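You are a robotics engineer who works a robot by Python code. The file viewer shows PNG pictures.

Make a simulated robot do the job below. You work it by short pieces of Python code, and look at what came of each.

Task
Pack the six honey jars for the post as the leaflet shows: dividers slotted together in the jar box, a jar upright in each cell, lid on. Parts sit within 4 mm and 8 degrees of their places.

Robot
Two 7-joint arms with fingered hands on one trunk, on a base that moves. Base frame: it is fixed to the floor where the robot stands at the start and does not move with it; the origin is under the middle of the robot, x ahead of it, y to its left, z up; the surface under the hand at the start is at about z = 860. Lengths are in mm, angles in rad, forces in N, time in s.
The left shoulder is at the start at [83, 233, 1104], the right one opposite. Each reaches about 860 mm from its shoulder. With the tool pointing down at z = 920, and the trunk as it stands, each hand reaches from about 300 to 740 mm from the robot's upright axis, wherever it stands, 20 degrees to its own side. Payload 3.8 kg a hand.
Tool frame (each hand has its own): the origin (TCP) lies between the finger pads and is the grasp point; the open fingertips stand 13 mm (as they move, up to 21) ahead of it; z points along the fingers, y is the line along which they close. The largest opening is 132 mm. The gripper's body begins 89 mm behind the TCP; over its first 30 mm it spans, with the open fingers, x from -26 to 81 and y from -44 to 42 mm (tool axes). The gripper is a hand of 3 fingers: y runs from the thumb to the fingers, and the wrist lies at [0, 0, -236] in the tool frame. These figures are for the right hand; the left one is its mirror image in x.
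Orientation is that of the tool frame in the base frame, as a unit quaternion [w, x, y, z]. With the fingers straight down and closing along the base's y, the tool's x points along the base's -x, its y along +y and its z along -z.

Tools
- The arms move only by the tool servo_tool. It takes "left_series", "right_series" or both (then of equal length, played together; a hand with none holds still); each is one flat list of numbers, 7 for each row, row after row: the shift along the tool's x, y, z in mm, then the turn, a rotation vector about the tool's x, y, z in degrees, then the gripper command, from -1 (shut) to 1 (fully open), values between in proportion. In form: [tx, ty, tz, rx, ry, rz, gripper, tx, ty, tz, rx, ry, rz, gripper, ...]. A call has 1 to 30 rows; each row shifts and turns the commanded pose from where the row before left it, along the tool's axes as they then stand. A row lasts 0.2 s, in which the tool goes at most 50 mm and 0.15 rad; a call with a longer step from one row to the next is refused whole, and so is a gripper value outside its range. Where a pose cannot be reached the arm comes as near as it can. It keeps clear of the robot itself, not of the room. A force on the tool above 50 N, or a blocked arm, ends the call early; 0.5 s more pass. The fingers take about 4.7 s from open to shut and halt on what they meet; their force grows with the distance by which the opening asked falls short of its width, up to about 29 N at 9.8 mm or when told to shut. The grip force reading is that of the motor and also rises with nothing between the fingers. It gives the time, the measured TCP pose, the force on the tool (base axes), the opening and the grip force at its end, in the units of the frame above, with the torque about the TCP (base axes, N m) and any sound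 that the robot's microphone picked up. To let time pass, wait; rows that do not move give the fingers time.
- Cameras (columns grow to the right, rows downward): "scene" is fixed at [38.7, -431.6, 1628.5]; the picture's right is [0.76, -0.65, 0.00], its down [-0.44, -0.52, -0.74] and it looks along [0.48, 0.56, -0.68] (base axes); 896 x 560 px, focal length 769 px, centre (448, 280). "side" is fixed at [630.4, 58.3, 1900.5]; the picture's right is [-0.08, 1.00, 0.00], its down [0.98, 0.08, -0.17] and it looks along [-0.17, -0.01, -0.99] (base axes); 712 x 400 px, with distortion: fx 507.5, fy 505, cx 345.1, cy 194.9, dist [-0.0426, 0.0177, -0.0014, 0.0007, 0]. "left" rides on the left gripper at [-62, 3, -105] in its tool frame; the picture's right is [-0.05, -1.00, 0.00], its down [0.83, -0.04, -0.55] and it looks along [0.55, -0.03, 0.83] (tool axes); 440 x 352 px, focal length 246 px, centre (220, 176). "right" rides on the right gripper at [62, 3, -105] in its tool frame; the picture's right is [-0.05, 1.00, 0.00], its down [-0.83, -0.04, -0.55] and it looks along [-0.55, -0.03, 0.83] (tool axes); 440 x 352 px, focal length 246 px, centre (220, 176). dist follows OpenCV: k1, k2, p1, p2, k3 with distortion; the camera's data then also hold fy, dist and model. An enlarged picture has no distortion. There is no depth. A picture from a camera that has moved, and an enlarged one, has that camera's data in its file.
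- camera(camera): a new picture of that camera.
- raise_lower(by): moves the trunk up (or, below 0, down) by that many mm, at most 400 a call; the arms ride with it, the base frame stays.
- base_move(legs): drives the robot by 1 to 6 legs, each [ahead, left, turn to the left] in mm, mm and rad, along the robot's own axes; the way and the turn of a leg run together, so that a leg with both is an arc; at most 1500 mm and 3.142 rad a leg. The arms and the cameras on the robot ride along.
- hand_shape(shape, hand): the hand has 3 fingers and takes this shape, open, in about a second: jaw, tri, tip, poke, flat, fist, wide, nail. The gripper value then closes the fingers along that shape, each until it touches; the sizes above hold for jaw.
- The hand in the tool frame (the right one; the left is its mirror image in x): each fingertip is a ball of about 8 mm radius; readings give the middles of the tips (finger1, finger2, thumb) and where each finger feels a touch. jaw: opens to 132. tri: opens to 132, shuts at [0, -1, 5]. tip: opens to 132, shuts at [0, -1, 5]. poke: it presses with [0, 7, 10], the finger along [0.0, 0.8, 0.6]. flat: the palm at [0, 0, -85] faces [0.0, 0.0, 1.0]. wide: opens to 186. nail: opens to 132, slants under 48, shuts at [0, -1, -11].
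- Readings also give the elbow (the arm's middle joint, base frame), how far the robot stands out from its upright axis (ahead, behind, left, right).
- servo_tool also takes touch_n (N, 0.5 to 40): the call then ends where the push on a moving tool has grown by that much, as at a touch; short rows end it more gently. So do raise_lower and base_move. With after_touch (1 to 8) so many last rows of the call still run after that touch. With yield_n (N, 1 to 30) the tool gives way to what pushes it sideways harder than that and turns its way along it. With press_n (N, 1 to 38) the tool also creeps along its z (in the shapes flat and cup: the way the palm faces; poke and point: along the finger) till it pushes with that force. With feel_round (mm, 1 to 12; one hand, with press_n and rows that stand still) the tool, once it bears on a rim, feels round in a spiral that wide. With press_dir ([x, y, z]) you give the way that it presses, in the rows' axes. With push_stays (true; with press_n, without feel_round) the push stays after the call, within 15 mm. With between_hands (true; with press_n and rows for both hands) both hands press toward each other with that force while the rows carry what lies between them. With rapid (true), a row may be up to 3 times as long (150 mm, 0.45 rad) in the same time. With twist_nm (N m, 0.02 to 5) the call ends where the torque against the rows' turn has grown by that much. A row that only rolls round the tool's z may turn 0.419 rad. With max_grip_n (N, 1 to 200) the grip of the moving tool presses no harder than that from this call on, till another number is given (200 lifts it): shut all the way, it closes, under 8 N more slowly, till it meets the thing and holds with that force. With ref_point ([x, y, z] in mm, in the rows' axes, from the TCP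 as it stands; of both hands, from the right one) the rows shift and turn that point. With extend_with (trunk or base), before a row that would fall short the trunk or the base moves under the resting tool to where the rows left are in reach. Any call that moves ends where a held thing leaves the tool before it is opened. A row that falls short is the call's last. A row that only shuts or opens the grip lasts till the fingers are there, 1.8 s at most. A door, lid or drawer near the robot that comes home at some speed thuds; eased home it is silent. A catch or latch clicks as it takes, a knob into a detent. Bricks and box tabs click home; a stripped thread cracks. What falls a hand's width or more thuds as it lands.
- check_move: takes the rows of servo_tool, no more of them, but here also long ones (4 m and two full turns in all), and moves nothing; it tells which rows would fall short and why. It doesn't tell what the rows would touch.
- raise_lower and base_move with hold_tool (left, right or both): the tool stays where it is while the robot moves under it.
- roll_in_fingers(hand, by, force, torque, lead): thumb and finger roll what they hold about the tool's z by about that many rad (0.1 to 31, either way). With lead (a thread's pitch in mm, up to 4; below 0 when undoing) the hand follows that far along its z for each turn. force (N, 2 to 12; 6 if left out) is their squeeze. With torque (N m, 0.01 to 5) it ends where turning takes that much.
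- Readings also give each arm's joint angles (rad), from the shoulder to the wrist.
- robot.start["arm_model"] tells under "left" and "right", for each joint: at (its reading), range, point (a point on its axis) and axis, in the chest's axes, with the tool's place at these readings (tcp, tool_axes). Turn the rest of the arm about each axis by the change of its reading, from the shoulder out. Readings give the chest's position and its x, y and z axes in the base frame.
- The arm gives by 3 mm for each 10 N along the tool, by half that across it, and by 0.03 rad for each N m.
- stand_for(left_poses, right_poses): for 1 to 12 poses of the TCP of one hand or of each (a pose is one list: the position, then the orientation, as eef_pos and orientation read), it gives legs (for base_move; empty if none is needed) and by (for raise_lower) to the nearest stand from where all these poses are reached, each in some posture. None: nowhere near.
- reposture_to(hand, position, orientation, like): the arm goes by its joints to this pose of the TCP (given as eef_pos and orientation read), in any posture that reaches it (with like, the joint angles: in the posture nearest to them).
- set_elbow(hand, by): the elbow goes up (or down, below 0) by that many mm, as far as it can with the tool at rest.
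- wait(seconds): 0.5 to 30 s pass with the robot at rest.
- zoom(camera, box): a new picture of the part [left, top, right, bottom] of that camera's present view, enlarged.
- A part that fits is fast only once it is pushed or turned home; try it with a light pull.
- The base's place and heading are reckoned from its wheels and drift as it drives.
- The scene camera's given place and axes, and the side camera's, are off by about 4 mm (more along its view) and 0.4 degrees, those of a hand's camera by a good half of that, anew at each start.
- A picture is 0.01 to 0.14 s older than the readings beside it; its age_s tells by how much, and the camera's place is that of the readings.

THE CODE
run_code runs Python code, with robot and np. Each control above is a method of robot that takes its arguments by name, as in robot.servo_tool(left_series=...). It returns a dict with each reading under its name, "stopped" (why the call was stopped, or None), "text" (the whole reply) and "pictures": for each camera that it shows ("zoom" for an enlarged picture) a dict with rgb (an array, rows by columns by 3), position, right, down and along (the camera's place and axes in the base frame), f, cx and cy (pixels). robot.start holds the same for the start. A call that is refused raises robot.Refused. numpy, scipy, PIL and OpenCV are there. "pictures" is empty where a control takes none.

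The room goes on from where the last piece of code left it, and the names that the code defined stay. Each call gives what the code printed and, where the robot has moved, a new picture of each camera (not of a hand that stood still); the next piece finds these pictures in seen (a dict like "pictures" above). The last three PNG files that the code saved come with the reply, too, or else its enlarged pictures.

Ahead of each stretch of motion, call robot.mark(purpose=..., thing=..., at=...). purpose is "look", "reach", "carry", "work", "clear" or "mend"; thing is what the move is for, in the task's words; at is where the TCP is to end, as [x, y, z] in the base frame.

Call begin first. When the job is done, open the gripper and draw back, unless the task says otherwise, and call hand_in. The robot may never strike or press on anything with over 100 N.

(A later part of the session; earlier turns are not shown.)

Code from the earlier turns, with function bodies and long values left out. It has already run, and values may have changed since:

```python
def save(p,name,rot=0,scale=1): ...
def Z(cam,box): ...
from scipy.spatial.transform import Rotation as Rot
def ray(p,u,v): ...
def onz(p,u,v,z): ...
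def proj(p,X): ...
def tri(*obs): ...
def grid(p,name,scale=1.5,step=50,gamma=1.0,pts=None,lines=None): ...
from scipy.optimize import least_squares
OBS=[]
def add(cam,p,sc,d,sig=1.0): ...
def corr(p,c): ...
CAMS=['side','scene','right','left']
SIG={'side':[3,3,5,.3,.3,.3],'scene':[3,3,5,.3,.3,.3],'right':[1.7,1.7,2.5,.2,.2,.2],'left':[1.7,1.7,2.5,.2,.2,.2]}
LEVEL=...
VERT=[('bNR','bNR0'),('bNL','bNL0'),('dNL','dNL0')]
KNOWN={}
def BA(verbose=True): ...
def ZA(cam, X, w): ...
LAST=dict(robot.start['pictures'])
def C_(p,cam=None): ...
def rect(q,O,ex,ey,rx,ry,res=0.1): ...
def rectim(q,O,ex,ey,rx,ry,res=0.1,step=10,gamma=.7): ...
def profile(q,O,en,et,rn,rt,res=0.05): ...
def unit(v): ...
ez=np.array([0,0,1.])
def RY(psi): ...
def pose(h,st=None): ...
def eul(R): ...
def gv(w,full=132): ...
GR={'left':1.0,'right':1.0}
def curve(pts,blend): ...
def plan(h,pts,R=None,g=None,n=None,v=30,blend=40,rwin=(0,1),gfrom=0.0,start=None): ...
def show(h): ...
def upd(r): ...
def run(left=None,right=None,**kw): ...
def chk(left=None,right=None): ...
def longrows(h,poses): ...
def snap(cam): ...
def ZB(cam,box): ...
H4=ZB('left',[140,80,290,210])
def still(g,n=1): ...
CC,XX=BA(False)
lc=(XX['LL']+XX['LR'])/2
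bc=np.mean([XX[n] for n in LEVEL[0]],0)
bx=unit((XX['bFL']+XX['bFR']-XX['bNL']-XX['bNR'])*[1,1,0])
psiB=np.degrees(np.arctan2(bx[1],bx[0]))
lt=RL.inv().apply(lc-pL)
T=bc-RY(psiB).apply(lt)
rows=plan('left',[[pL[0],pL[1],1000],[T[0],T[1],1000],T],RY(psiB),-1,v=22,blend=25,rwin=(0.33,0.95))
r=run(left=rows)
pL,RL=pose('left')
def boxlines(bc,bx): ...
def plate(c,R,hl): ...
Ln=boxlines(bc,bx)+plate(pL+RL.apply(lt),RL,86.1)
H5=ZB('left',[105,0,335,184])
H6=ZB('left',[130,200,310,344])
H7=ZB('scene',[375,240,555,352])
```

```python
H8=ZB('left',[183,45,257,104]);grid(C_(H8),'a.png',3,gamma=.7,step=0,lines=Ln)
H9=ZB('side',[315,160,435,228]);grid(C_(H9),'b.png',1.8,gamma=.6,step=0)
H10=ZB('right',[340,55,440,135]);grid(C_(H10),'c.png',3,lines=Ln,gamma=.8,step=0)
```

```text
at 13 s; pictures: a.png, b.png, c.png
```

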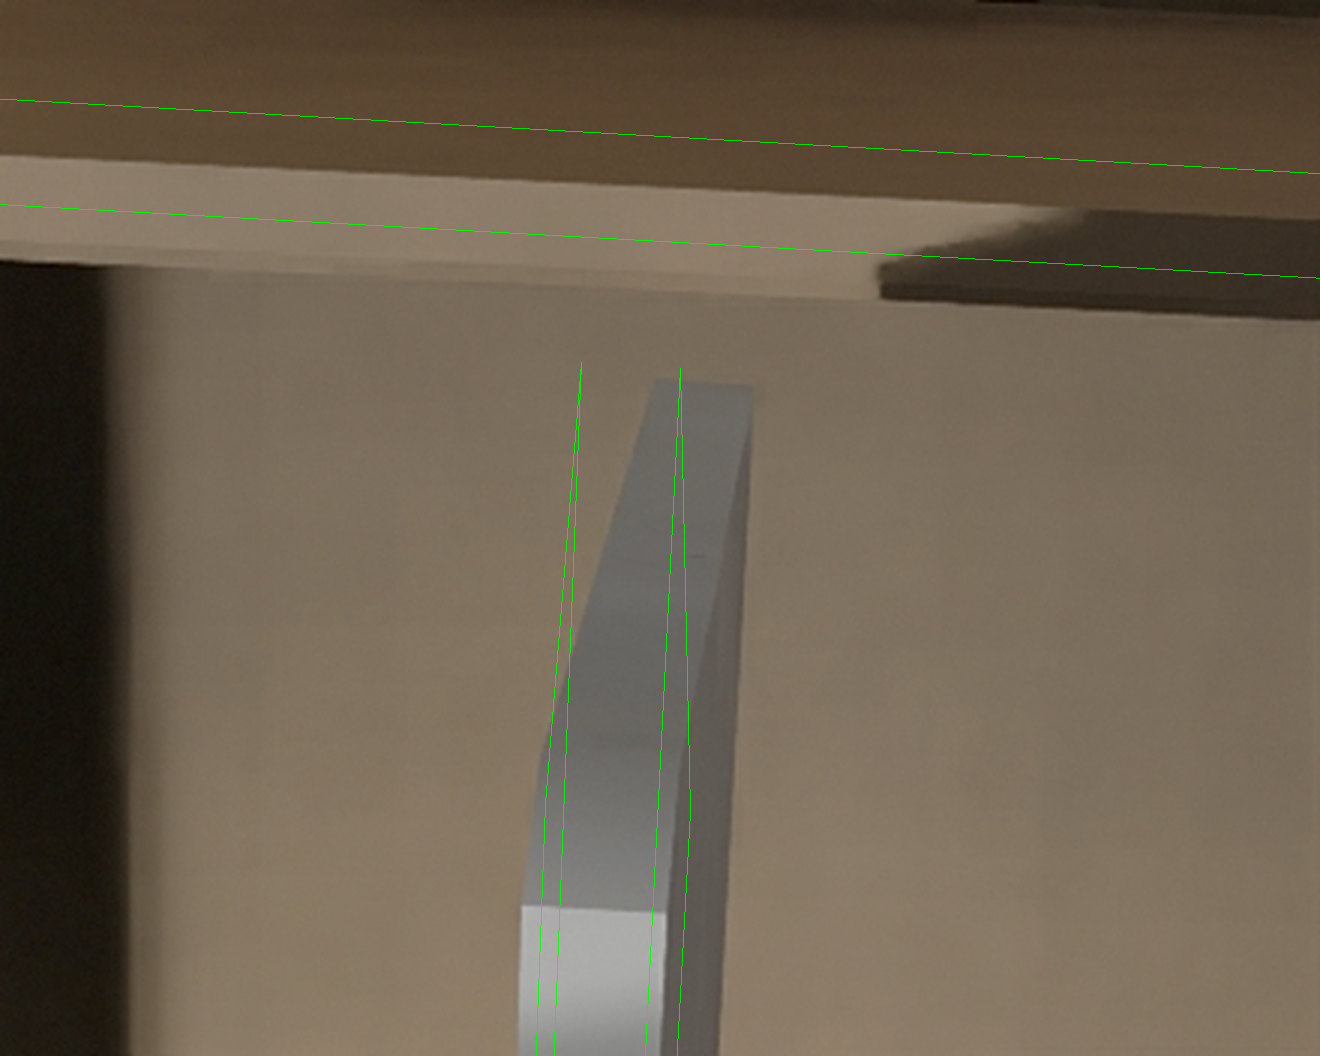

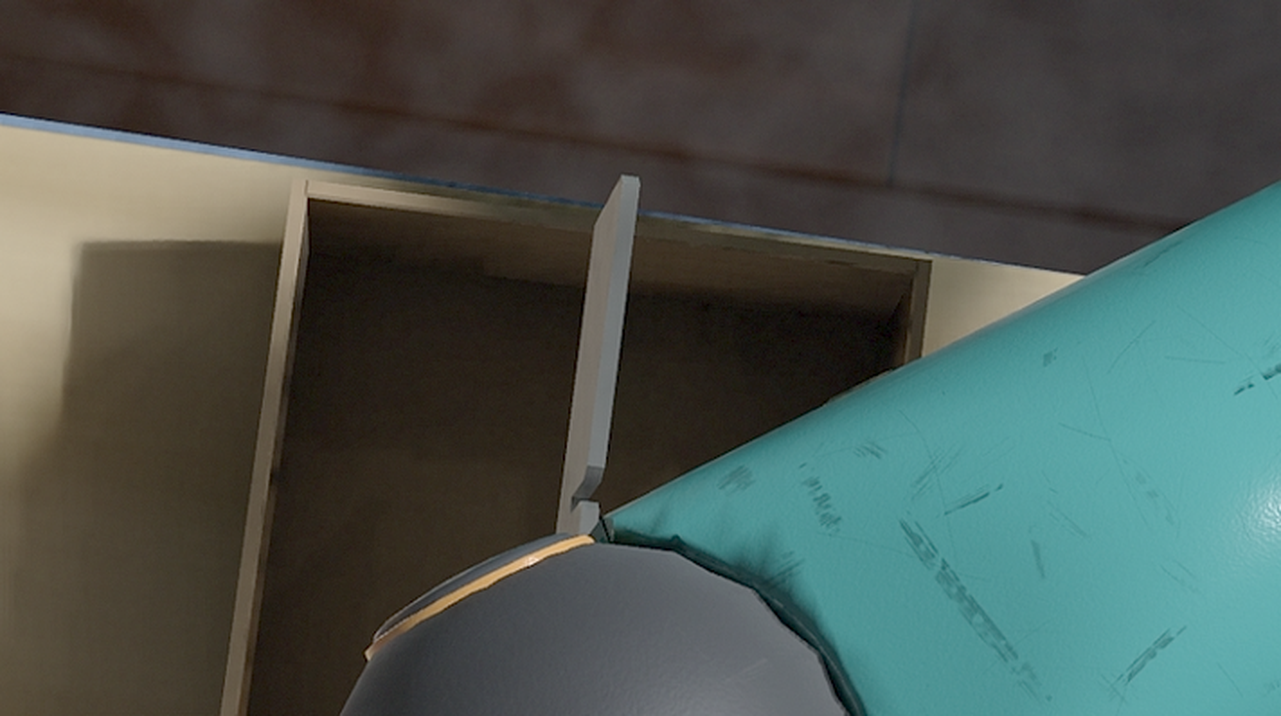

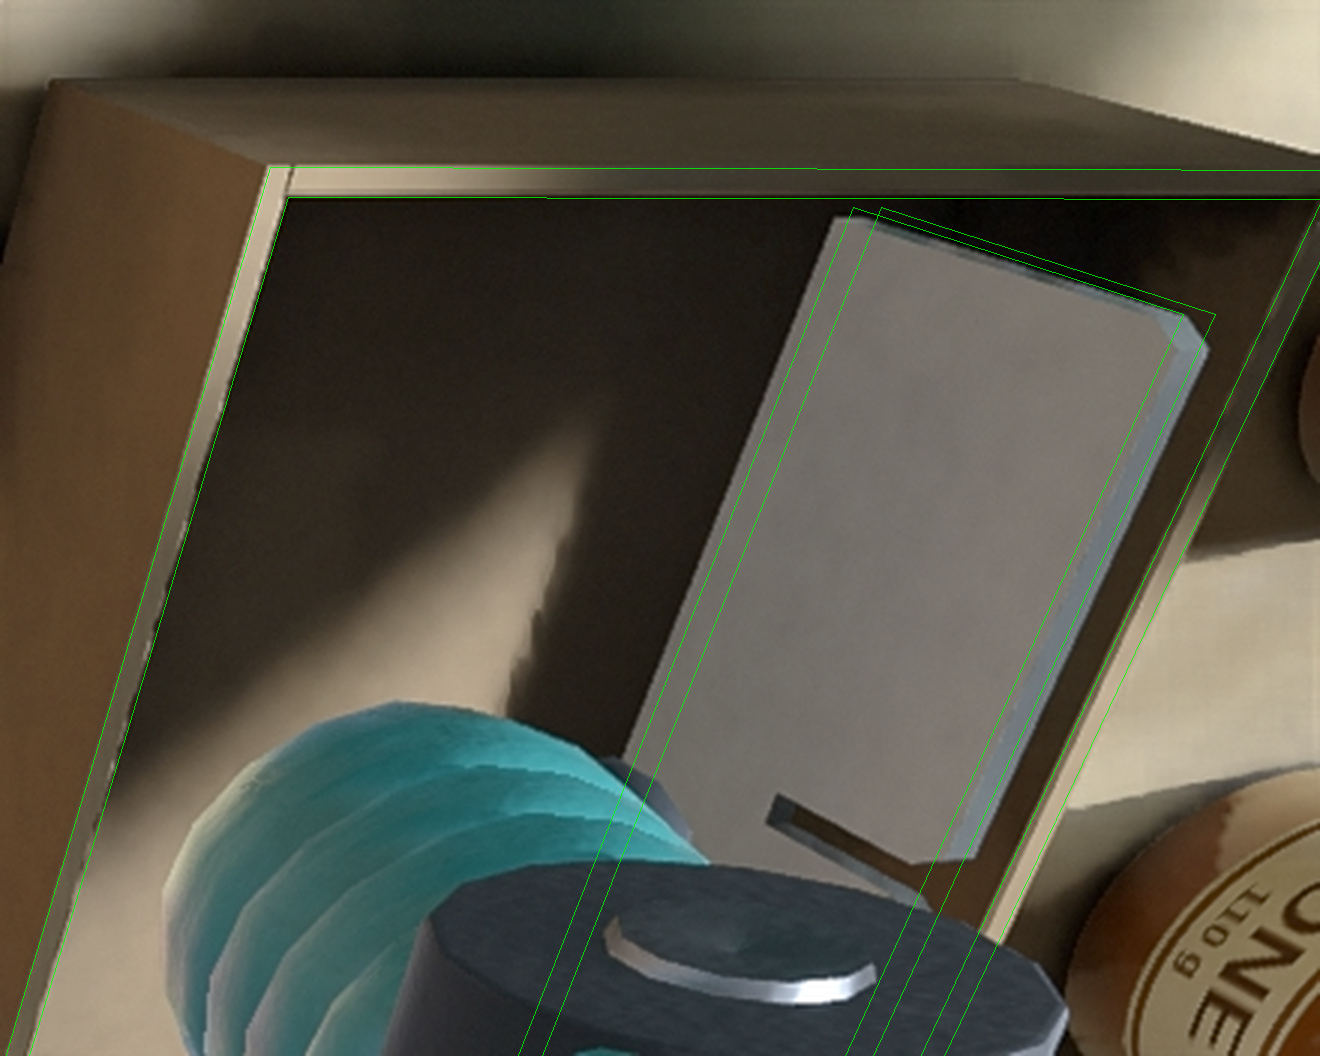

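```python
add('left',H5,3,dict(bFL=(38,287),bFR=(1259,348)),0.7)
add('left',H6,3,dict(bNL=(137,420),bNR=(1049,447)),0.8)
add('right',H10,3,dict(bNR=(267,166),bNR0=(52,80),bNL0=(1018,79)),0.7)
add('side',H9,1.8,dict(bNR=(292,179)),0.7)
add('scene',H7,1.5,dict(bNL=(49,508),bFR=(1283,444)),0.7)
add('left',H6,3,dict(h_nt=(571,890)));add('side',H9,1.8,dict(h_nt=(631,177),h_nb=(594,225)));add('right',H10,3,dict(h_nt=(1195,350),h_nb=(835,217),h_s=(778,793)))
add('scene',H7,1.5,dict(h_nt=(266,428),h_nb=(279,664),h_fb=(1055,238),h_s=(535,412)));add('left',H8,3,dict(h_fb=(755,386)))
CC,XX=BA()
bc=np.mean([XX[n] for n in LEVEL[0]],0)
bx=unit((XX['bFL']+XX['bFR']-XX['bNL']-XX['bNR'])*[1,1,0]);by=np.cross(ez,bx);psiB=np.degrees(np.arctan2(bx[1],bx[0]))
def fitpose(obs,c0,Ra):
    def res(x):
        R=Ra*Rot.from_rotvec(np.radians(x[3:]));r=[]
        for q,sc,m,uv in obs:
            X=c0+x[:3]+R.apply(m);r+=list((proj(q,X)-np.array(uv)/sc)/q['f']*((X-q['position'])@q['along']))
        return np.r_[r,x*0.01]
    s=least_squares(res,np.zeros(6),loss='soft_l1',f_scale=0.5)
    print('res',s.fun[:-6])
    return c0+s.x[:3],Ra*Rot.from_rotvec(np.radians(s.x[3:]))
def inbox(X): return np.array([(np.array(X)-bc)@bx,(np.array(X)-bc)@by,(np.array(X)-bc)@ez]).T
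q5,q6,q7,q8,q9,q10=[C_(h) for h in (H5,H6,H7,H8,H9,H10)]
ob=[(q8,3,(-84.4,0,0),(594,909)),(q8,3,(-86.1,0,50),(705,383)),(q6,3,(84.4,0,0),(571,890)),(q9,1.8,(84.4,0,0),(631,177)),(q10,3,(84.4,0,0),(1195,350)),(q7,1.5,(84.4,0,0),(266,428)),
(q7,1.5,(86.1,-1.5,50),(279,664)),(q10,3,(86.1,-1.5,50),(835,217)),(q9,1.8,(86.1,-1.5,50),(594,225)),(q7,1.5,(-86.1,-1.5,50),(1055,238)),
(q6,3,(-25.8,0,0),(601,90)),(q6,3,(25.8,0,0),(586,541)),(q6,3,(32.8,0,0),(583,593)),(q7,1.5,(31.1,-1.5,25.2),(535,412)),(q10,3,(31.1,-1.5,25.2),(778,793)),(q7,1.5,(-27.5,-1.5,25.2),(804,269))]
cP,RP=fitpose(ob,pL+RL.apply(lt),RL)
with np.printoptions(precision=2):
    print(bc,psiB,inbox(cP),eul(RP),inbox(cP+RP.apply([[86.1,0,50],[-86.1,0,50]])),RL.inv().apply(cP-pL))
```

```text
side [-2.86 -0.83  2.67  0.21  0.05  0.19]
scene [-0.02  1.79 -3.42 -0.23  0.19  0.26]
right [ 0.86  2.78  1.48 -0.13  0.07 -0.03]
left [ 3.88  1.14  1.22  0.01 -0.12  0.29]
rms 0.2773366730720656 [('side', 'bFL', array([ 1.3, -0.3])), ('side', 'L1', array([-2.,  0.])), ('side', 'L3', array([-1.3,  0. ])), ('left', 'LR', array([ 0.4, -0.9]))]
AL [ 584.1 -137.7  920.4] [0.4 0.4 0.6]
AR [ 577.  -250.1  920.4] [0.5 0.5 0.6]
BL [ 628.8 -140.3  920.3] [0.5 0.4 0.6]
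BR [ 621.7 -253.2  920.4] [0.6 0.6 0.7]
L1 [627.4 -10.9 920.1] [0.3 0.4 0.6]
L2 [627.7  -3.8 920.5] [0.3 0.3 0.6]
L3 [631.2  47.7 920.2] [0.4 0.4 0.6]
L4 [631.6  54.5 920.5] [0.4 0.4 0.6]
LL [634.9 106.2 920.3] [0.4 0.5 0.6]
LR [624.  -62.  920.4] [0.3 0.3 0.6]
bFL [608.2 143.  929.3] [0.4 0.4 0.6]
bFR [601.9  23.7 929. ] [0.2 0.2 0.6]
bNL [429.9 152.7 928.9] [0.3 0.4 0.6]
bNL0 [430.1 152.7 872. ] [0.4 0.4 0.7]
bNR [423.9  33.  929.1] [0.3 0.3 0.6]
bNR0 [423.9  33.3 872.1] [0.3 0.4 0.8]
dFL [ 576.  -100.9  913.6] [0.4 0.3 0.7]
dFR [ 562.3 -286.5  913.6] [0.6 0.6 0.7]
dNL [448.4 -91.6 913.5] [0.4 0.3 0.7]
dNL0 [448.4 -91.5 872. ] [0.4 0.4 0.8]
dNR [ 434.8 -277.   913.6] [0.6 0.6 0.7]
h_fb [600.8  80.2 939.4] [0.4 0.4 0.8]
h_nb [430.2  89.5 939.4] [0.4 0.5 0.8]
h_nt [432.4  93.4 989.3] [0.4 0.4 0.6]
h_s [484.1  87.  965.1] [1.3 1.9 2.5]
j1 [463.6 226.2 942.5] [0.5 0.6 0.7]
j2 [545.5 228.4 942.5] [0.5 0.6 0.7]
j3 [551.  305.  942.5] [0.6 0.7 0.7]
j4 [627.9 215.7 942.5] [0.5 0.6 0.7]
j5 [626.  291.2 942.5] [0.6 0.7 0.7]
j6 [621.8 -95.9 942.3] [0.5 0.4 0.7]
lt1_0 [648.6 -36.  948.3] [0.4 0.4 0.4]
lt1_1 [650.3 -13.  948.8] [0.4 0.4 0.4]
lt1_2 [606.6 -22.4 949.1] [0.3 0.4 0.4]
matNL [430.5 361.6 871.9] [0.7 0.9 0.8]
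rFL [ 541.3 -132.1  913.7] [0.4 0.3 0.7]
rFR [ 532.6 -250.5  913.7] [0.5 0.5 0.7]
rNL [ 478.5 -127.5  913.7] [0.4 0.4 0.7]
rNR [ 469.7 -245.9  913.7] [0.5 0.5 0.7]
tabNL [434.  416.3 863.3] [0.8 1.  1.1]
res [ 0.1 -1.3 -0.2 -1.1 -0.   0.5 -0.2  0.   0.  -0.5 -0.8  0.6 -0.4  0.3 -0.  -0.1  0.1 -0.7  0.5 -0.1  0.  -0.5 -0.2  0.3 -0.1  0.1  0.   0.1 -0.1  0.3  0.3
 -0.3]
[515.98  88.11 929.06] -3.0467794840405347 [ 0.1   0.79 59.95] [-2.99  0.33 -2.8 ] [[-86.16  -1.72  10.29]
 [ 86.04  -1.6    9.73]] [ 48.96  -1.54 -11.51]
at 13 s; pictures: none, as the robot has not moved
```

```python
OBS[:]=[o for o in OBS if not(o[0]=='side' and o[2] in('L1','L3')) and o[2]!='h_s']
for k in KNOWN: KNOWN[k]=(KNOWN[k][0],1.2)
PC={}
def pkey(cam,p): return (cam,)+tuple(np.round(p['position'],1))
def C_(p,cam=None):
    cam=cam or p['cam'];return corr(p,CC[cam]+PC.get(pkey(cam,p),0))
def BA(verbose=True,only=None):
    names=sorted({o[2] for o in OBS if len({pkey(q[0],q[1]) for q in OBS if q[2]==o[2]})>=2 or o[2] in KNOWN})
    X0=np.array([XX[n] if n in XX else KNOWN[n][0] if n in KNOWN else tri(*[(o[1],o[3],o[4]) for o in OBS if o[2]==n])[0] for n in names])
    ix={n:i for i,n in enumerate(names)}
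    ob=[o for o in OBS if o[2] in ix]
    keys=sorted({pkey(o[0],o[1]) for o in ob if o[0] in('left','right')});kx={k:i for i,k in enumerate(keys)};nk=24+6*len(keys)
    groups={}
    for o in ob: groups.setdefault(id(o[1]),[]).append(o)
    G=[(g[0][0],g[0][1],kx.get(pkey(g[0][0],g[0][1])),np.array([ix[o[2]] for o in g]),np.array([[o[3],o[4]] for o in g]),np.array([o[5] for o in g])) for g in groups.values()]
    ob=[o for g in groups.values() for o in g]
    def res(x):
        C={c:x[6*i:6*i+6] for i,c in enumerate(CAMS)};K=x[24:nk].reshape(-1,6);X=x[nk:].reshape(-1,3);r=[]
        for cam,p,k,ii,uv,s in G:
            q=corr(p,C[cam]+(K[k] if k is not None else 0))
            dist=(X[ii]-q['position'])@q['along']
            r.append(((proj(q,X[ii])-uv)/q['f']*(dist/(0.4*s))[:,None]).ravel())
        for c in CAMS: r.append(C[c]/SIG[c])
        r.append((K/[.5,.5,.5,.1,.1,.1]).ravel())
        for g in LEVEL:
            z=np.array([X[ix[n],2] for n in g if n in ix]);r.append((z-z.mean())/0.3)
        for a,b in VERT: r.append((X[ix[a],:2]-X[ix[b],:2])/0.3)
        for n,(Kn,s) in KNOWN.items():
            if n in ix: r.append((X[ix[n]]-Kn)/s)
        return np.concatenate(r)
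    s=least_squares(res,np.r_[np.concatenate([CC[c] for c in CAMS]),np.zeros(nk-24),X0.ravel()],loss='soft_l1',f_scale=2)
    C={c:s.x[6*i:6*i+6] for i,c in enumerate(CAMS)};X={n:s.x[nk:].reshape(-1,3)[ix[n]] for n in names}
    for k in keys: PC[k]=s.x[24:nk].reshape(-1,6)[kx[k]]
    if verbose:
        with np.printoptions(precision=2):
            for c in CAMS: print(c,C[c])
            for k in keys: print(k[0],np.array(k[1:]),PC[k])
        r=s.fun[:2*len(ob)].reshape(-1,2)*0.4
        print('rms',np.sqrt((r**2).mean()),[(o[0],o[2],q) for o,q in zip(ob,r) if np.abs(q).max()>0.7])
        print('; '.join('%s %s'%(n,X[n]) for n in names if only is None or n in only))
    return C,X
CC,XX=BA()
def setbox():
    global bc,bx,by,psiB
    bc=np.mean([XX[n] for n in LEVEL[0]],0)
    bx=unit((XX['bFL']+XX['bFR']-XX['bNL']-XX['bNR'])*[1,1,0]);by=np.cross(ez,bx);psiB=np.degrees(np.arctan2(bx[1],bx[0]))
setbox()
q5,q6,q7,q8,q9,q10=qq=[C_(h) for h in (H5,H6,H7,H8,H9,H10)]
ob=[([q for q in qq if q['rgb'] is o[0]['rgb']][0],)+o[1:] for o in ob]
cP,RP=fitpose(ob,pL+RL.apply(lt),RL)
with np.printoptions(precision=2):
    print(bc,psiB,inbox([XX[n] for n in LEVEL[0]]));print(inbox(cP),eul(RP),inbox(cP+RP.apply([[86.1,0,50],[-86.1,0,50]])),RL.inv().apply(cP-pL))
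    zb=bc[2]+10
    print('far gap',inbox(onz(q8,705/3,383/3,zb)),inbox(onz(q8,1000/3,304/3,bc[2])),inbox(onz(q8,50/3,262/3,bc[2])))
    print('near gap',inbox(onz(q10,835/3,217/3,zb)),inbox(onz(q10,800/3,197/3,bc[2])))
```

```text
side [-0.78 -0.4   1.53  0.23 -0.05  0.08]
scene [ 0.39  1.95 -4.96 -0.26  0.14  0.16]
right [ 0.68  2.67  1.44 -0.12  0.08 -0.13]
left [ 3.54  0.69  1.92 -0.02 -0.09  0.12]
left [ 457.9  197.1 1187.6] [ 0.17  0.21  0.02 -0.04  0.03  0.03]
left [ 627.   -89.5 1014.3] [ 0.23 -0.17 -0.22  0.01  0.01  0.  ]
left [ 627.    87.1 1082.3] [-0.22 -0.34 -0.21  0.01 -0.07  0.06]
left [ 628.4  -86.8 1057.9] [ 0.04  0.35  0.53  0.02  0.   -0.06]
right [ 342.2 -166.5 1309.9] [ 0.06  0.14  0.08 -0.01  0.    0.  ]
right [ 342.2 -166.4 1310. ] [-0.01  0.04 -0.02 -0.02  0.02 -0.03]
rms 0.19494958773537474 [('side', 'bFL', array([ 1.3, -0.2])), ('side', 'BL', array([-0.9, -0. ]))]
AL [ 584.7 -137.6  919.5]; AR [ 577.7 -250.4  919.5]; BL [ 629.5 -140.1  919.4]; BR [ 622.6 -253.3  919.5]; L1 [627.6 -10.9 919.4]; L2 [628.   -3.3 919.6]; L3 [631.2  47.7 919.5]; L4 [631.7  55.1 919.6]; LL [634.9 106.9 919.4]; LR [624.3 -61.7 919.5]; bFL [608.3 143.9 928. ]; bFR [602.2  24.4 927.9]; bNL [429.5 153.1 927.7]; bNL0 [429.7 153.1 870.8]; bNR [423.8  33.2 927.9]; bNR0 [423.8  33.5 870.9]; dFL [ 576.5 -100.7  912.5]; dFR [ 563.1 -286.9  912.5]; dNL [448.5 -91.7 912.4]; dNL0 [448.5 -91.6 870.7]; dNR [ 435.3 -277.6  912.5]; h_fb [601.1  81.  938.3]; h_nb [430.   89.9 938.3]; h_nt [432.2  93.9 988.3]; j1 [463.1 226.9 941.4]; j2 [545.1 229.3 941.4]; j3 [550.6 306.  941.4]; j4 [627.8 216.8 941.4]; j5 [625.7 292.4 941.4]; j6 [622.4 -95.6 941.2]; lt1_0 [648.4 -36.1 948.5]; lt1_1 [650.  -13.2 948.8]; lt1_2 [606.8 -22.6 948.9]; matNL [429.6 362.3 870.7]; rFL [ 541.8 -132.   912.6];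 rFR [ 533.2 -250.9  912.6]; rNL [ 478.7 -127.6  912.6]; rNR [ 470.2 -246.4  912.6]; tabNL [433.  417.2 862. ]
res [ 0.  -0.9 -0.1 -0.7 -0.   0.4 -0.2  0.2 -0.  -0.5 -0.7  0.6 -0.3  0.2  0.  -0.   0.1 -0.5  0.3 -0.   0.  -0.3 -0.2  0.3 -0.1  0.1  0.1  0.1 -0.1  0.1  0.2
 -0.3]
[515.95  88.67 927.87] -2.899921883066801 [[-89.27 -60.02   0.02]
 [-89.59  60.02  -0.17]
 [ 89.45  59.87   0.17]
 [ 89.42 -59.87  -0.02]]
[ 0.03  0.82 60.08] [-2.91  0.3  -2.86] [[-86.21  -1.66  10.38]
 [ 85.99  -1.72   9.91]] [ 49.1   -0.97 -10.45]
far gap [85.37 -1.89 10.  ] [ 86.44 -11.39   0.  ] [86.27 18.97  0.  ]
near gap [-86.08  -2.83  10.  ] [-86.23  -0.55   0.  ]
at 13 s; pictures: none, as the robot has not moved
```

```python
lt=RL.inv().apply(cP-pL);lR=RL.inv()*RP
def tool_for(c,R,t,Rr):
    Rt=R*Rr.inv();return np.array(c)-Rt.apply(t),Rt
T,Rt=tool_for(bc+bx*0.3+ez*52.5,RY(psiB),lt,lR);print(T,eul(Rt))
r=run(left=plan('left',[T],Rt,-1,n=4),touch_n=2.5)
def look_long():
    global H8,H10,H7
    for c in ('left','scene'): snap(c)
    pL,RL=pose('left')
    Ln=boxlines(bc,bx)+plate(pL+RL.apply(lt),RL*lR,86.1)
    with np.printoptions(precision=2): print('pred',inbox(pL+RL.apply(lt)),eul(RL*lR),inbox(pL+RL.apply(lt)+(RL*lR).apply([[86.1,0,50],[-86.1,0,50]])))
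    H8=ZB('left',[183,45,257,104]);grid(C_(H8),'a.png',2,gamma=.7,step=0,lines=Ln)
    H7=ZB('scene',[375,240,555,352]);grid(C_(H7),'b.png',1.5,lines=Ln,gamma=.7,step=0)
    H10=ZB('right',[340,55,440,135]);grid(C_(H10),'c.png',3,lines=Ln,gamma=.8,step=0)
look_long()
```

```text
[565.4  87.5 970.1] [-3.1 -0.3  2.9]
t 13.8 stopped None {'left_touch': [[-11.7, 2.2, 4.3], [11.4, 2.1, 4.0], [-0.9, -1.3, 4.7]], "left joints allow a turn about the tool's z of": [2.269, -3.665]}
left [565.2  87.5 970.6] ypr [-2.63 -0.18  2.63] F [0.8, 0.8, 0.2] T [-0.01, 0.02, -0.03] w 0.7 gf 16.1 [[-12.0, 6.9, 4.9], [12.1, 6.8, 5.1], [0.5, -7.7, 2.5]]
pred [ 0.14 -0.35 53.08] [-2.46  0.11 -0.23] [[-86.03  -1.21   3.22]
 [ 86.16   0.11   2.93]]
at 14 s; pictures: scene, left, side, a.png, b.png, c.png
```

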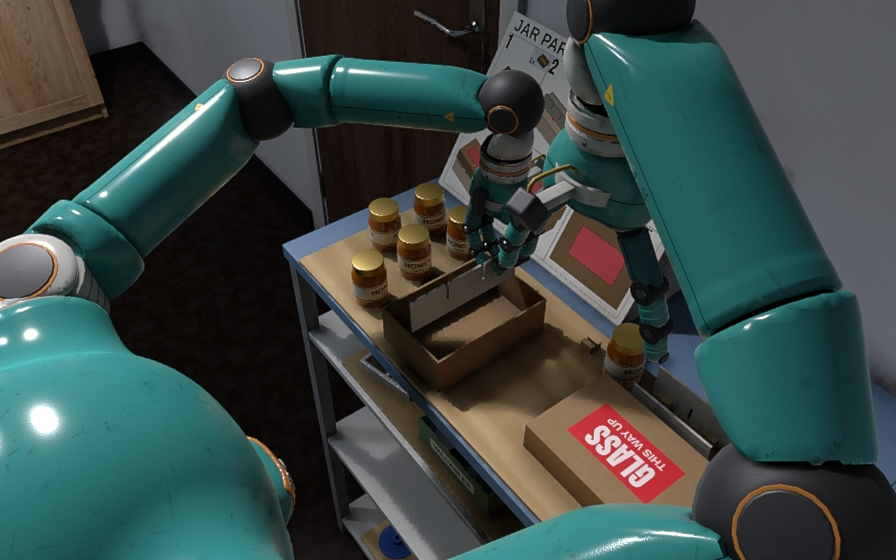

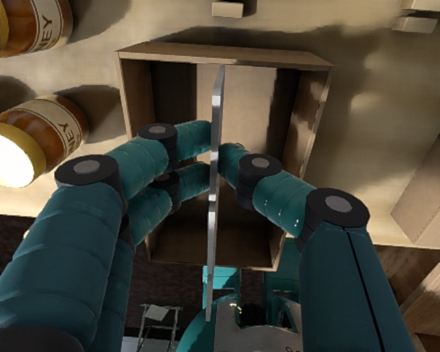

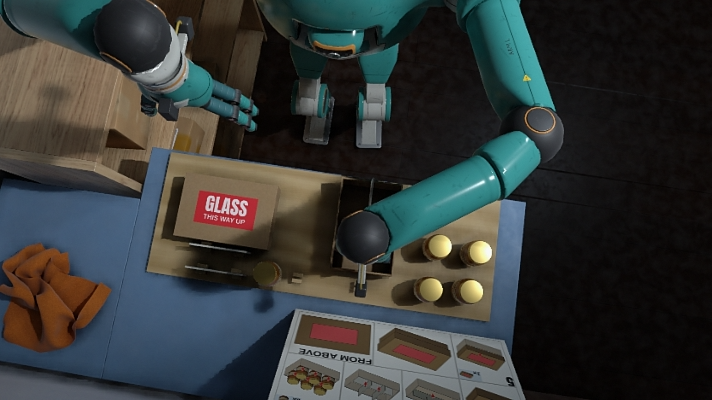

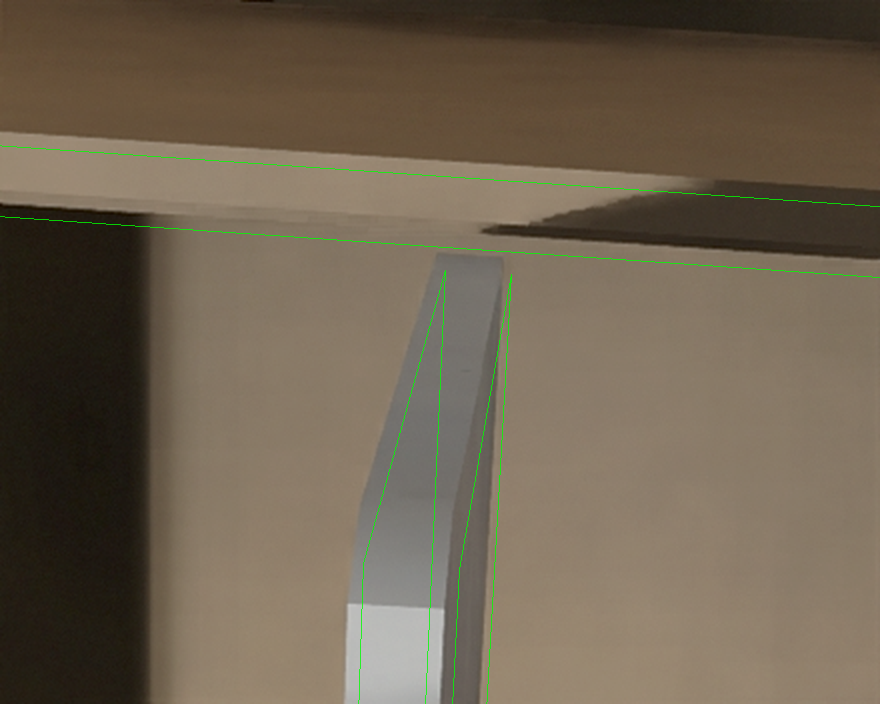

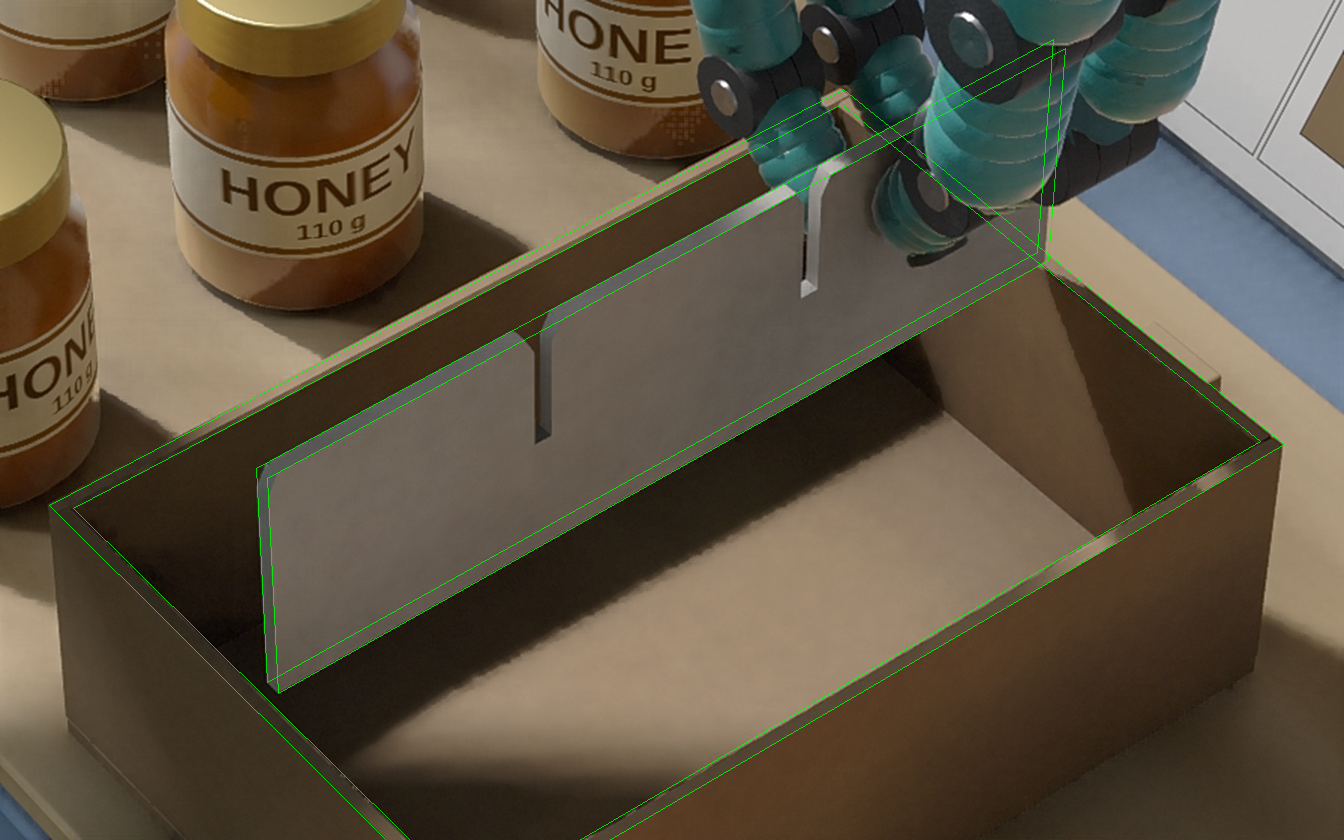

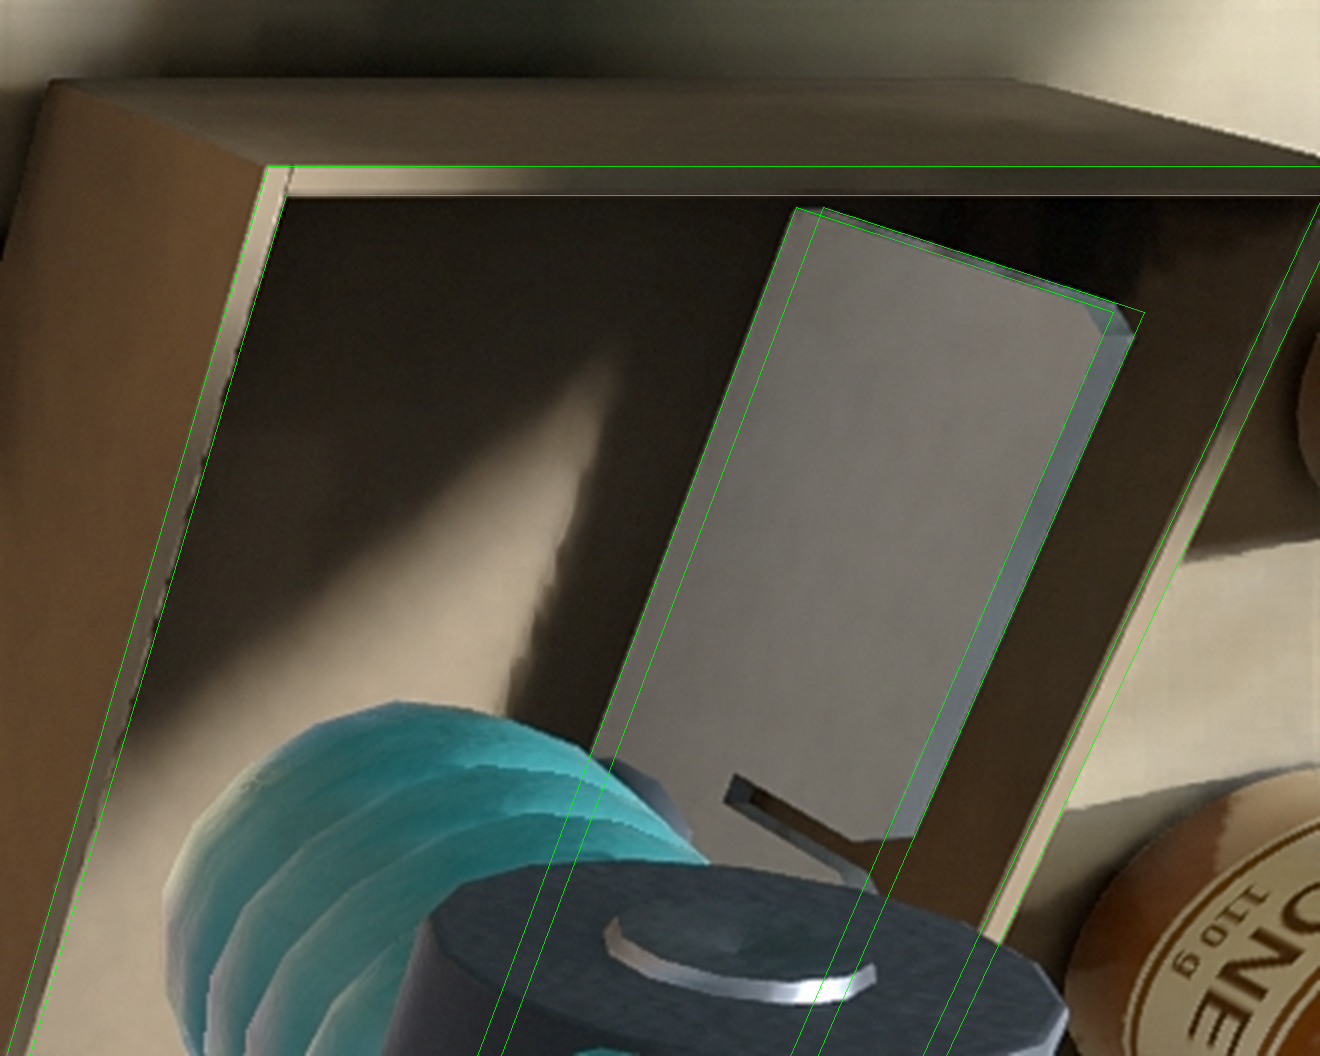

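```python
def wrows(h,deltas,g=None,rots=None):
    p,R=pose(h);rows=[]
    for i,d in enumerate(deltas):
        rv=np.zeros(3) if rots is None else np.array(rots[i],float)
        rows.append(np.r_[R.inv().apply(np.array(d,float)),R.inv().apply(rv),GR[h] if g is None else g])
        R=Rot.from_rotvec(np.radians(rv))*R
    return np.array(rows)
dz=[1.5]*4+[3]+[4]*10+[3]
r=run(left=wrows('left',[[0,0,-d] for d in dz],rots=[[0,0,0]]*5+[[0.02,0,-0.04]]*10+[[0,0,0]]),touch_n=2.5)
print(r['text'][:200])
look_long()
```

```text
t 17.4 stopped None {'left_touch': [[-11.2, 0.9, 3.7], [12.2, 1.6, 4.1], [-0.6, -0.5, 4.1]], "left joints allow a turn about the tool's z of": [2.443, -3.665]}
left [566.2  87.3 916.8] ypr [-3.09 -0.19  2.63] F [0.3, -0.2, 0.5] T [0.0, 0.01, 0.03] w 0.3 gf 16.0 [[-12.0, 6.9, 4.9], [12.1, 6.8, 5.1], [-0.2, -7.5, 4.5]]
time: 17.4
left_eef_pos: [566.2, 87.3, 916.8]
left_orientation: [0.001, 0.027, 0.999, 0.023]
left_force: [0.3, -0.2, 0.5]
left_torque: [0.0, 0.01, 0.03]
left_grip_width: 0.3
left_gripper_force: 16.0
l
pred [ 1.14 -0.1  -0.71] [-2.92  0.12 -0.23] [[-85.05  -0.28 -50.55]
 [ 87.15  -0.34 -50.87]]
at 17 s; pictures: scene, left, side, a.png, b.png, c.png
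```

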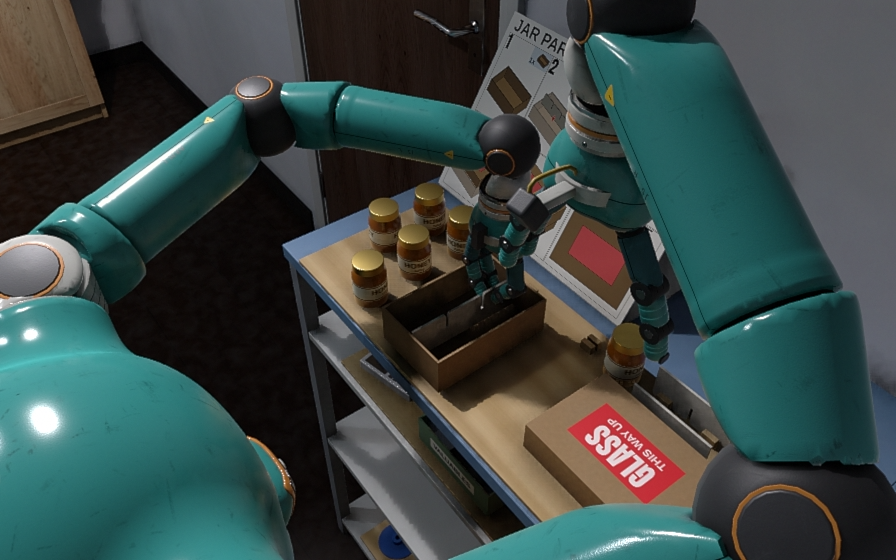

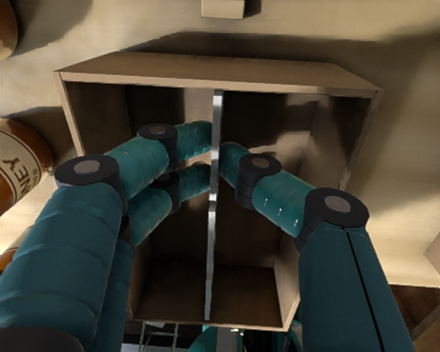

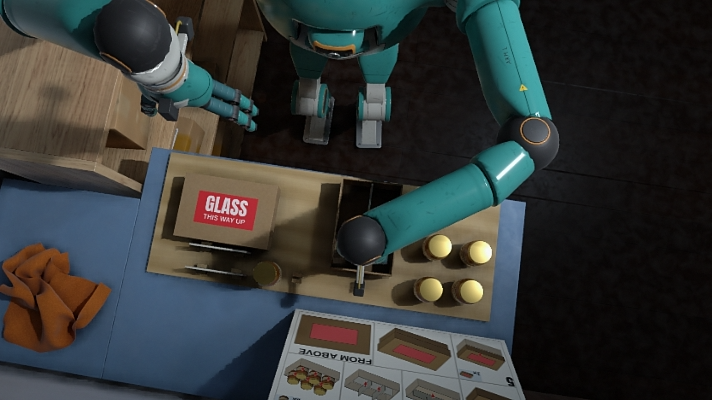

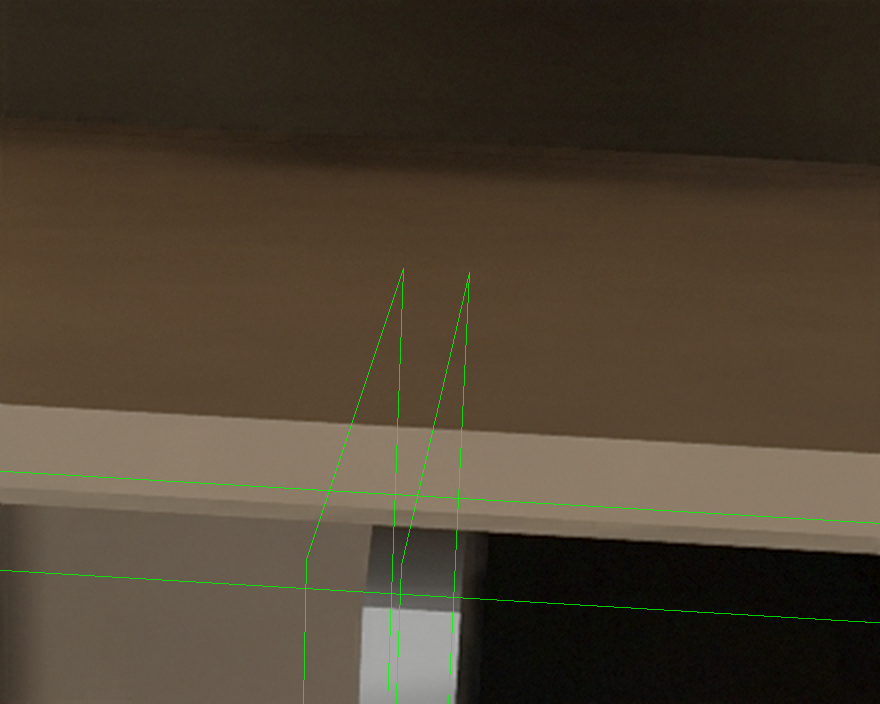

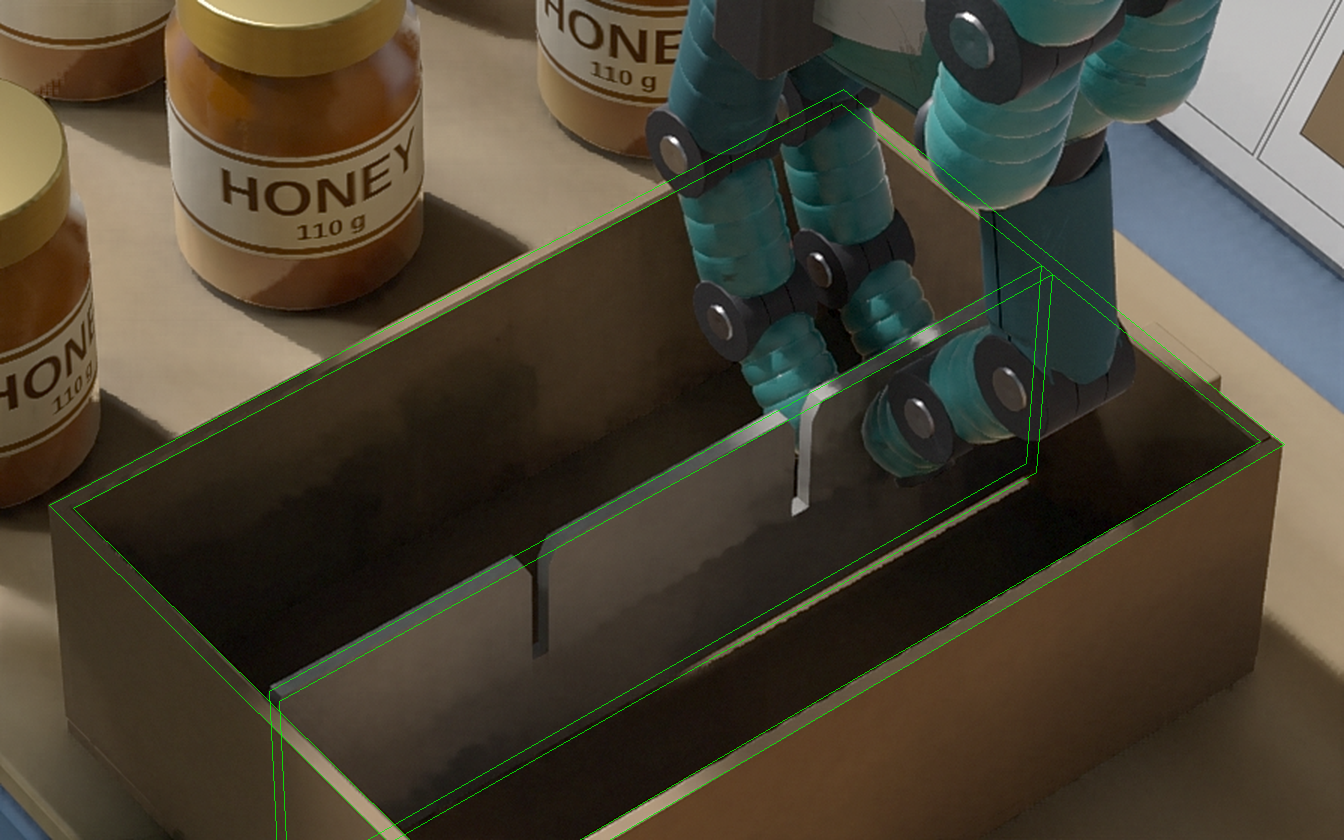

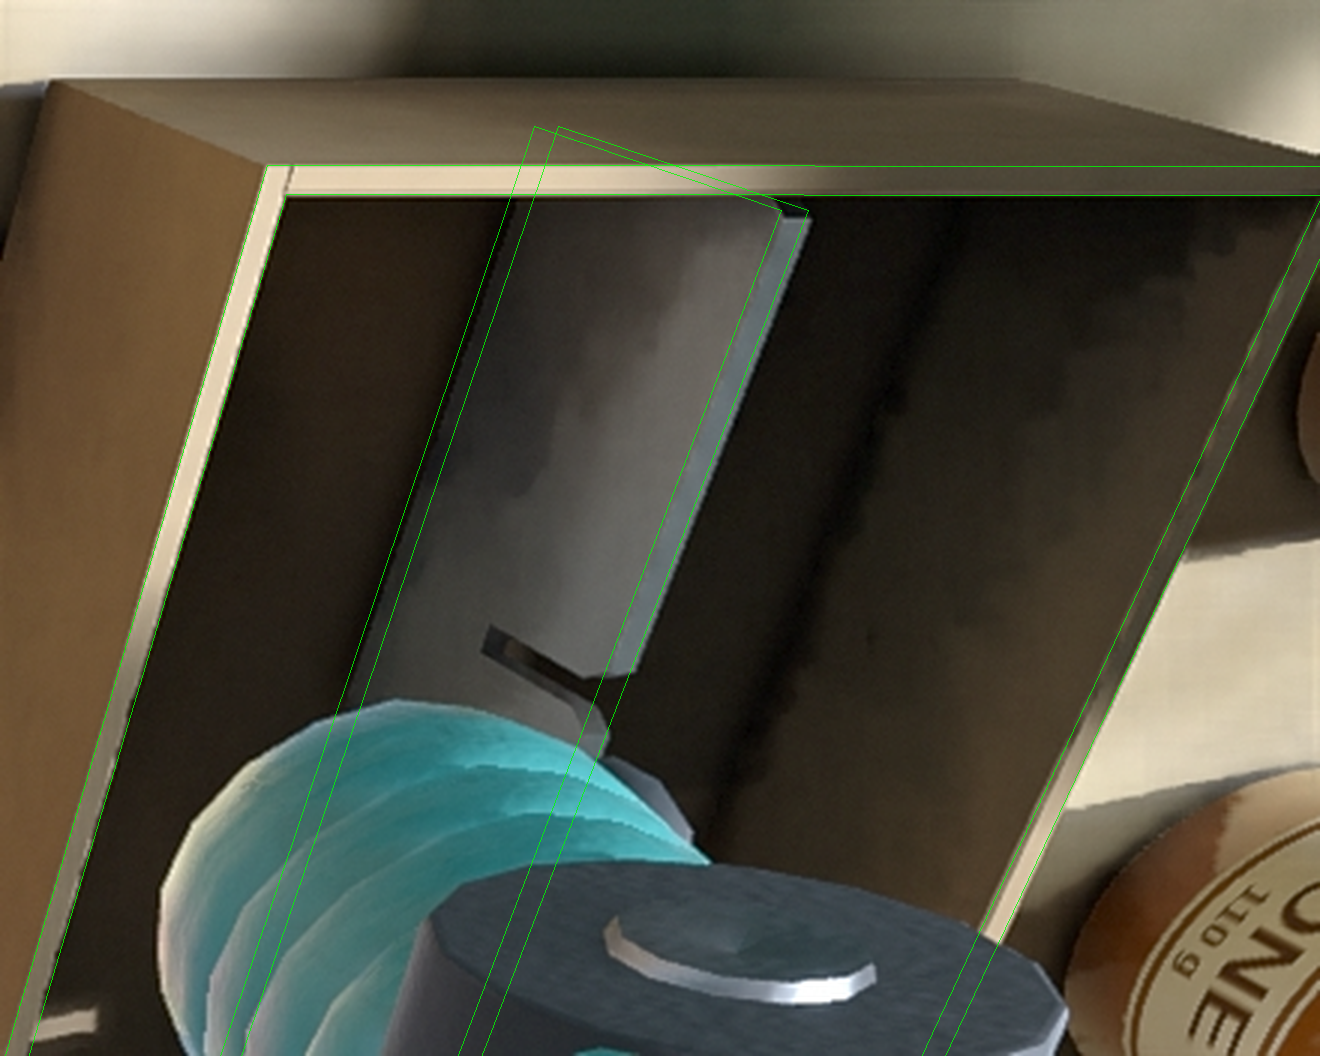

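```python
r=run(left=wrows('left',[[0,0,-0.7]]*10),touch_n=2.0)
print(r['text'][:300])
look_long()
```

```text
t 19.7 stopped stopped in row 9 (left hand): the force on the tool changed by as much as was asked; the commanded pose now lies on the row's line, as far along as the tool got {'left_touch': [[-10.1, 2.1, 3.6], [11.8, 2.7, 3.1], [-0.3, -0.9, 4.1]], "left joints allow a turn about the tool's z of": [2.443, -3.491], 'stopped in row 9 (left hand)': "the force on the tool changed by as much as was asked; the commanded pose now lies on the row's line, as far along as the tool got"}
left [567.6  87.6 914. ] ypr [-3.09 -0.19  2.63] F [0.9, 0.7, 0.8] T [0.01, -0.01, -0.01] w 0.3 gf 15.7 [[-12.0, 6.9, 4.9], [12.1, 6.8, 5.1], [-0.2, -7.5, 4.5]]
time: 19.7
left_eef_pos: [567.6, 87.6, 914.0]
left_orientation: [0.001, 0.027, 0.999, 0.023]
left_force: [0.9, 0.7, 0.8]
left_torque: [0.01, -0.01, -0.01]
left_grip_width: 0.3
left_gripper_force: 15.7
left_shape: jaw
left_fingertips: [[-12.0, 6.9, 4.9], [12.1, 6.8, 5.1], [-0.2, -7.5, 4.5]]
left_touc
pred [ 2.53  0.27 -3.51] [-2.92  0.12 -0.23] [[-83.67   0.09 -53.35]
 [ 88.53   0.03 -53.67]]
at 20 s; pictures: scene, left, side, a.png, b.png, c.png
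```

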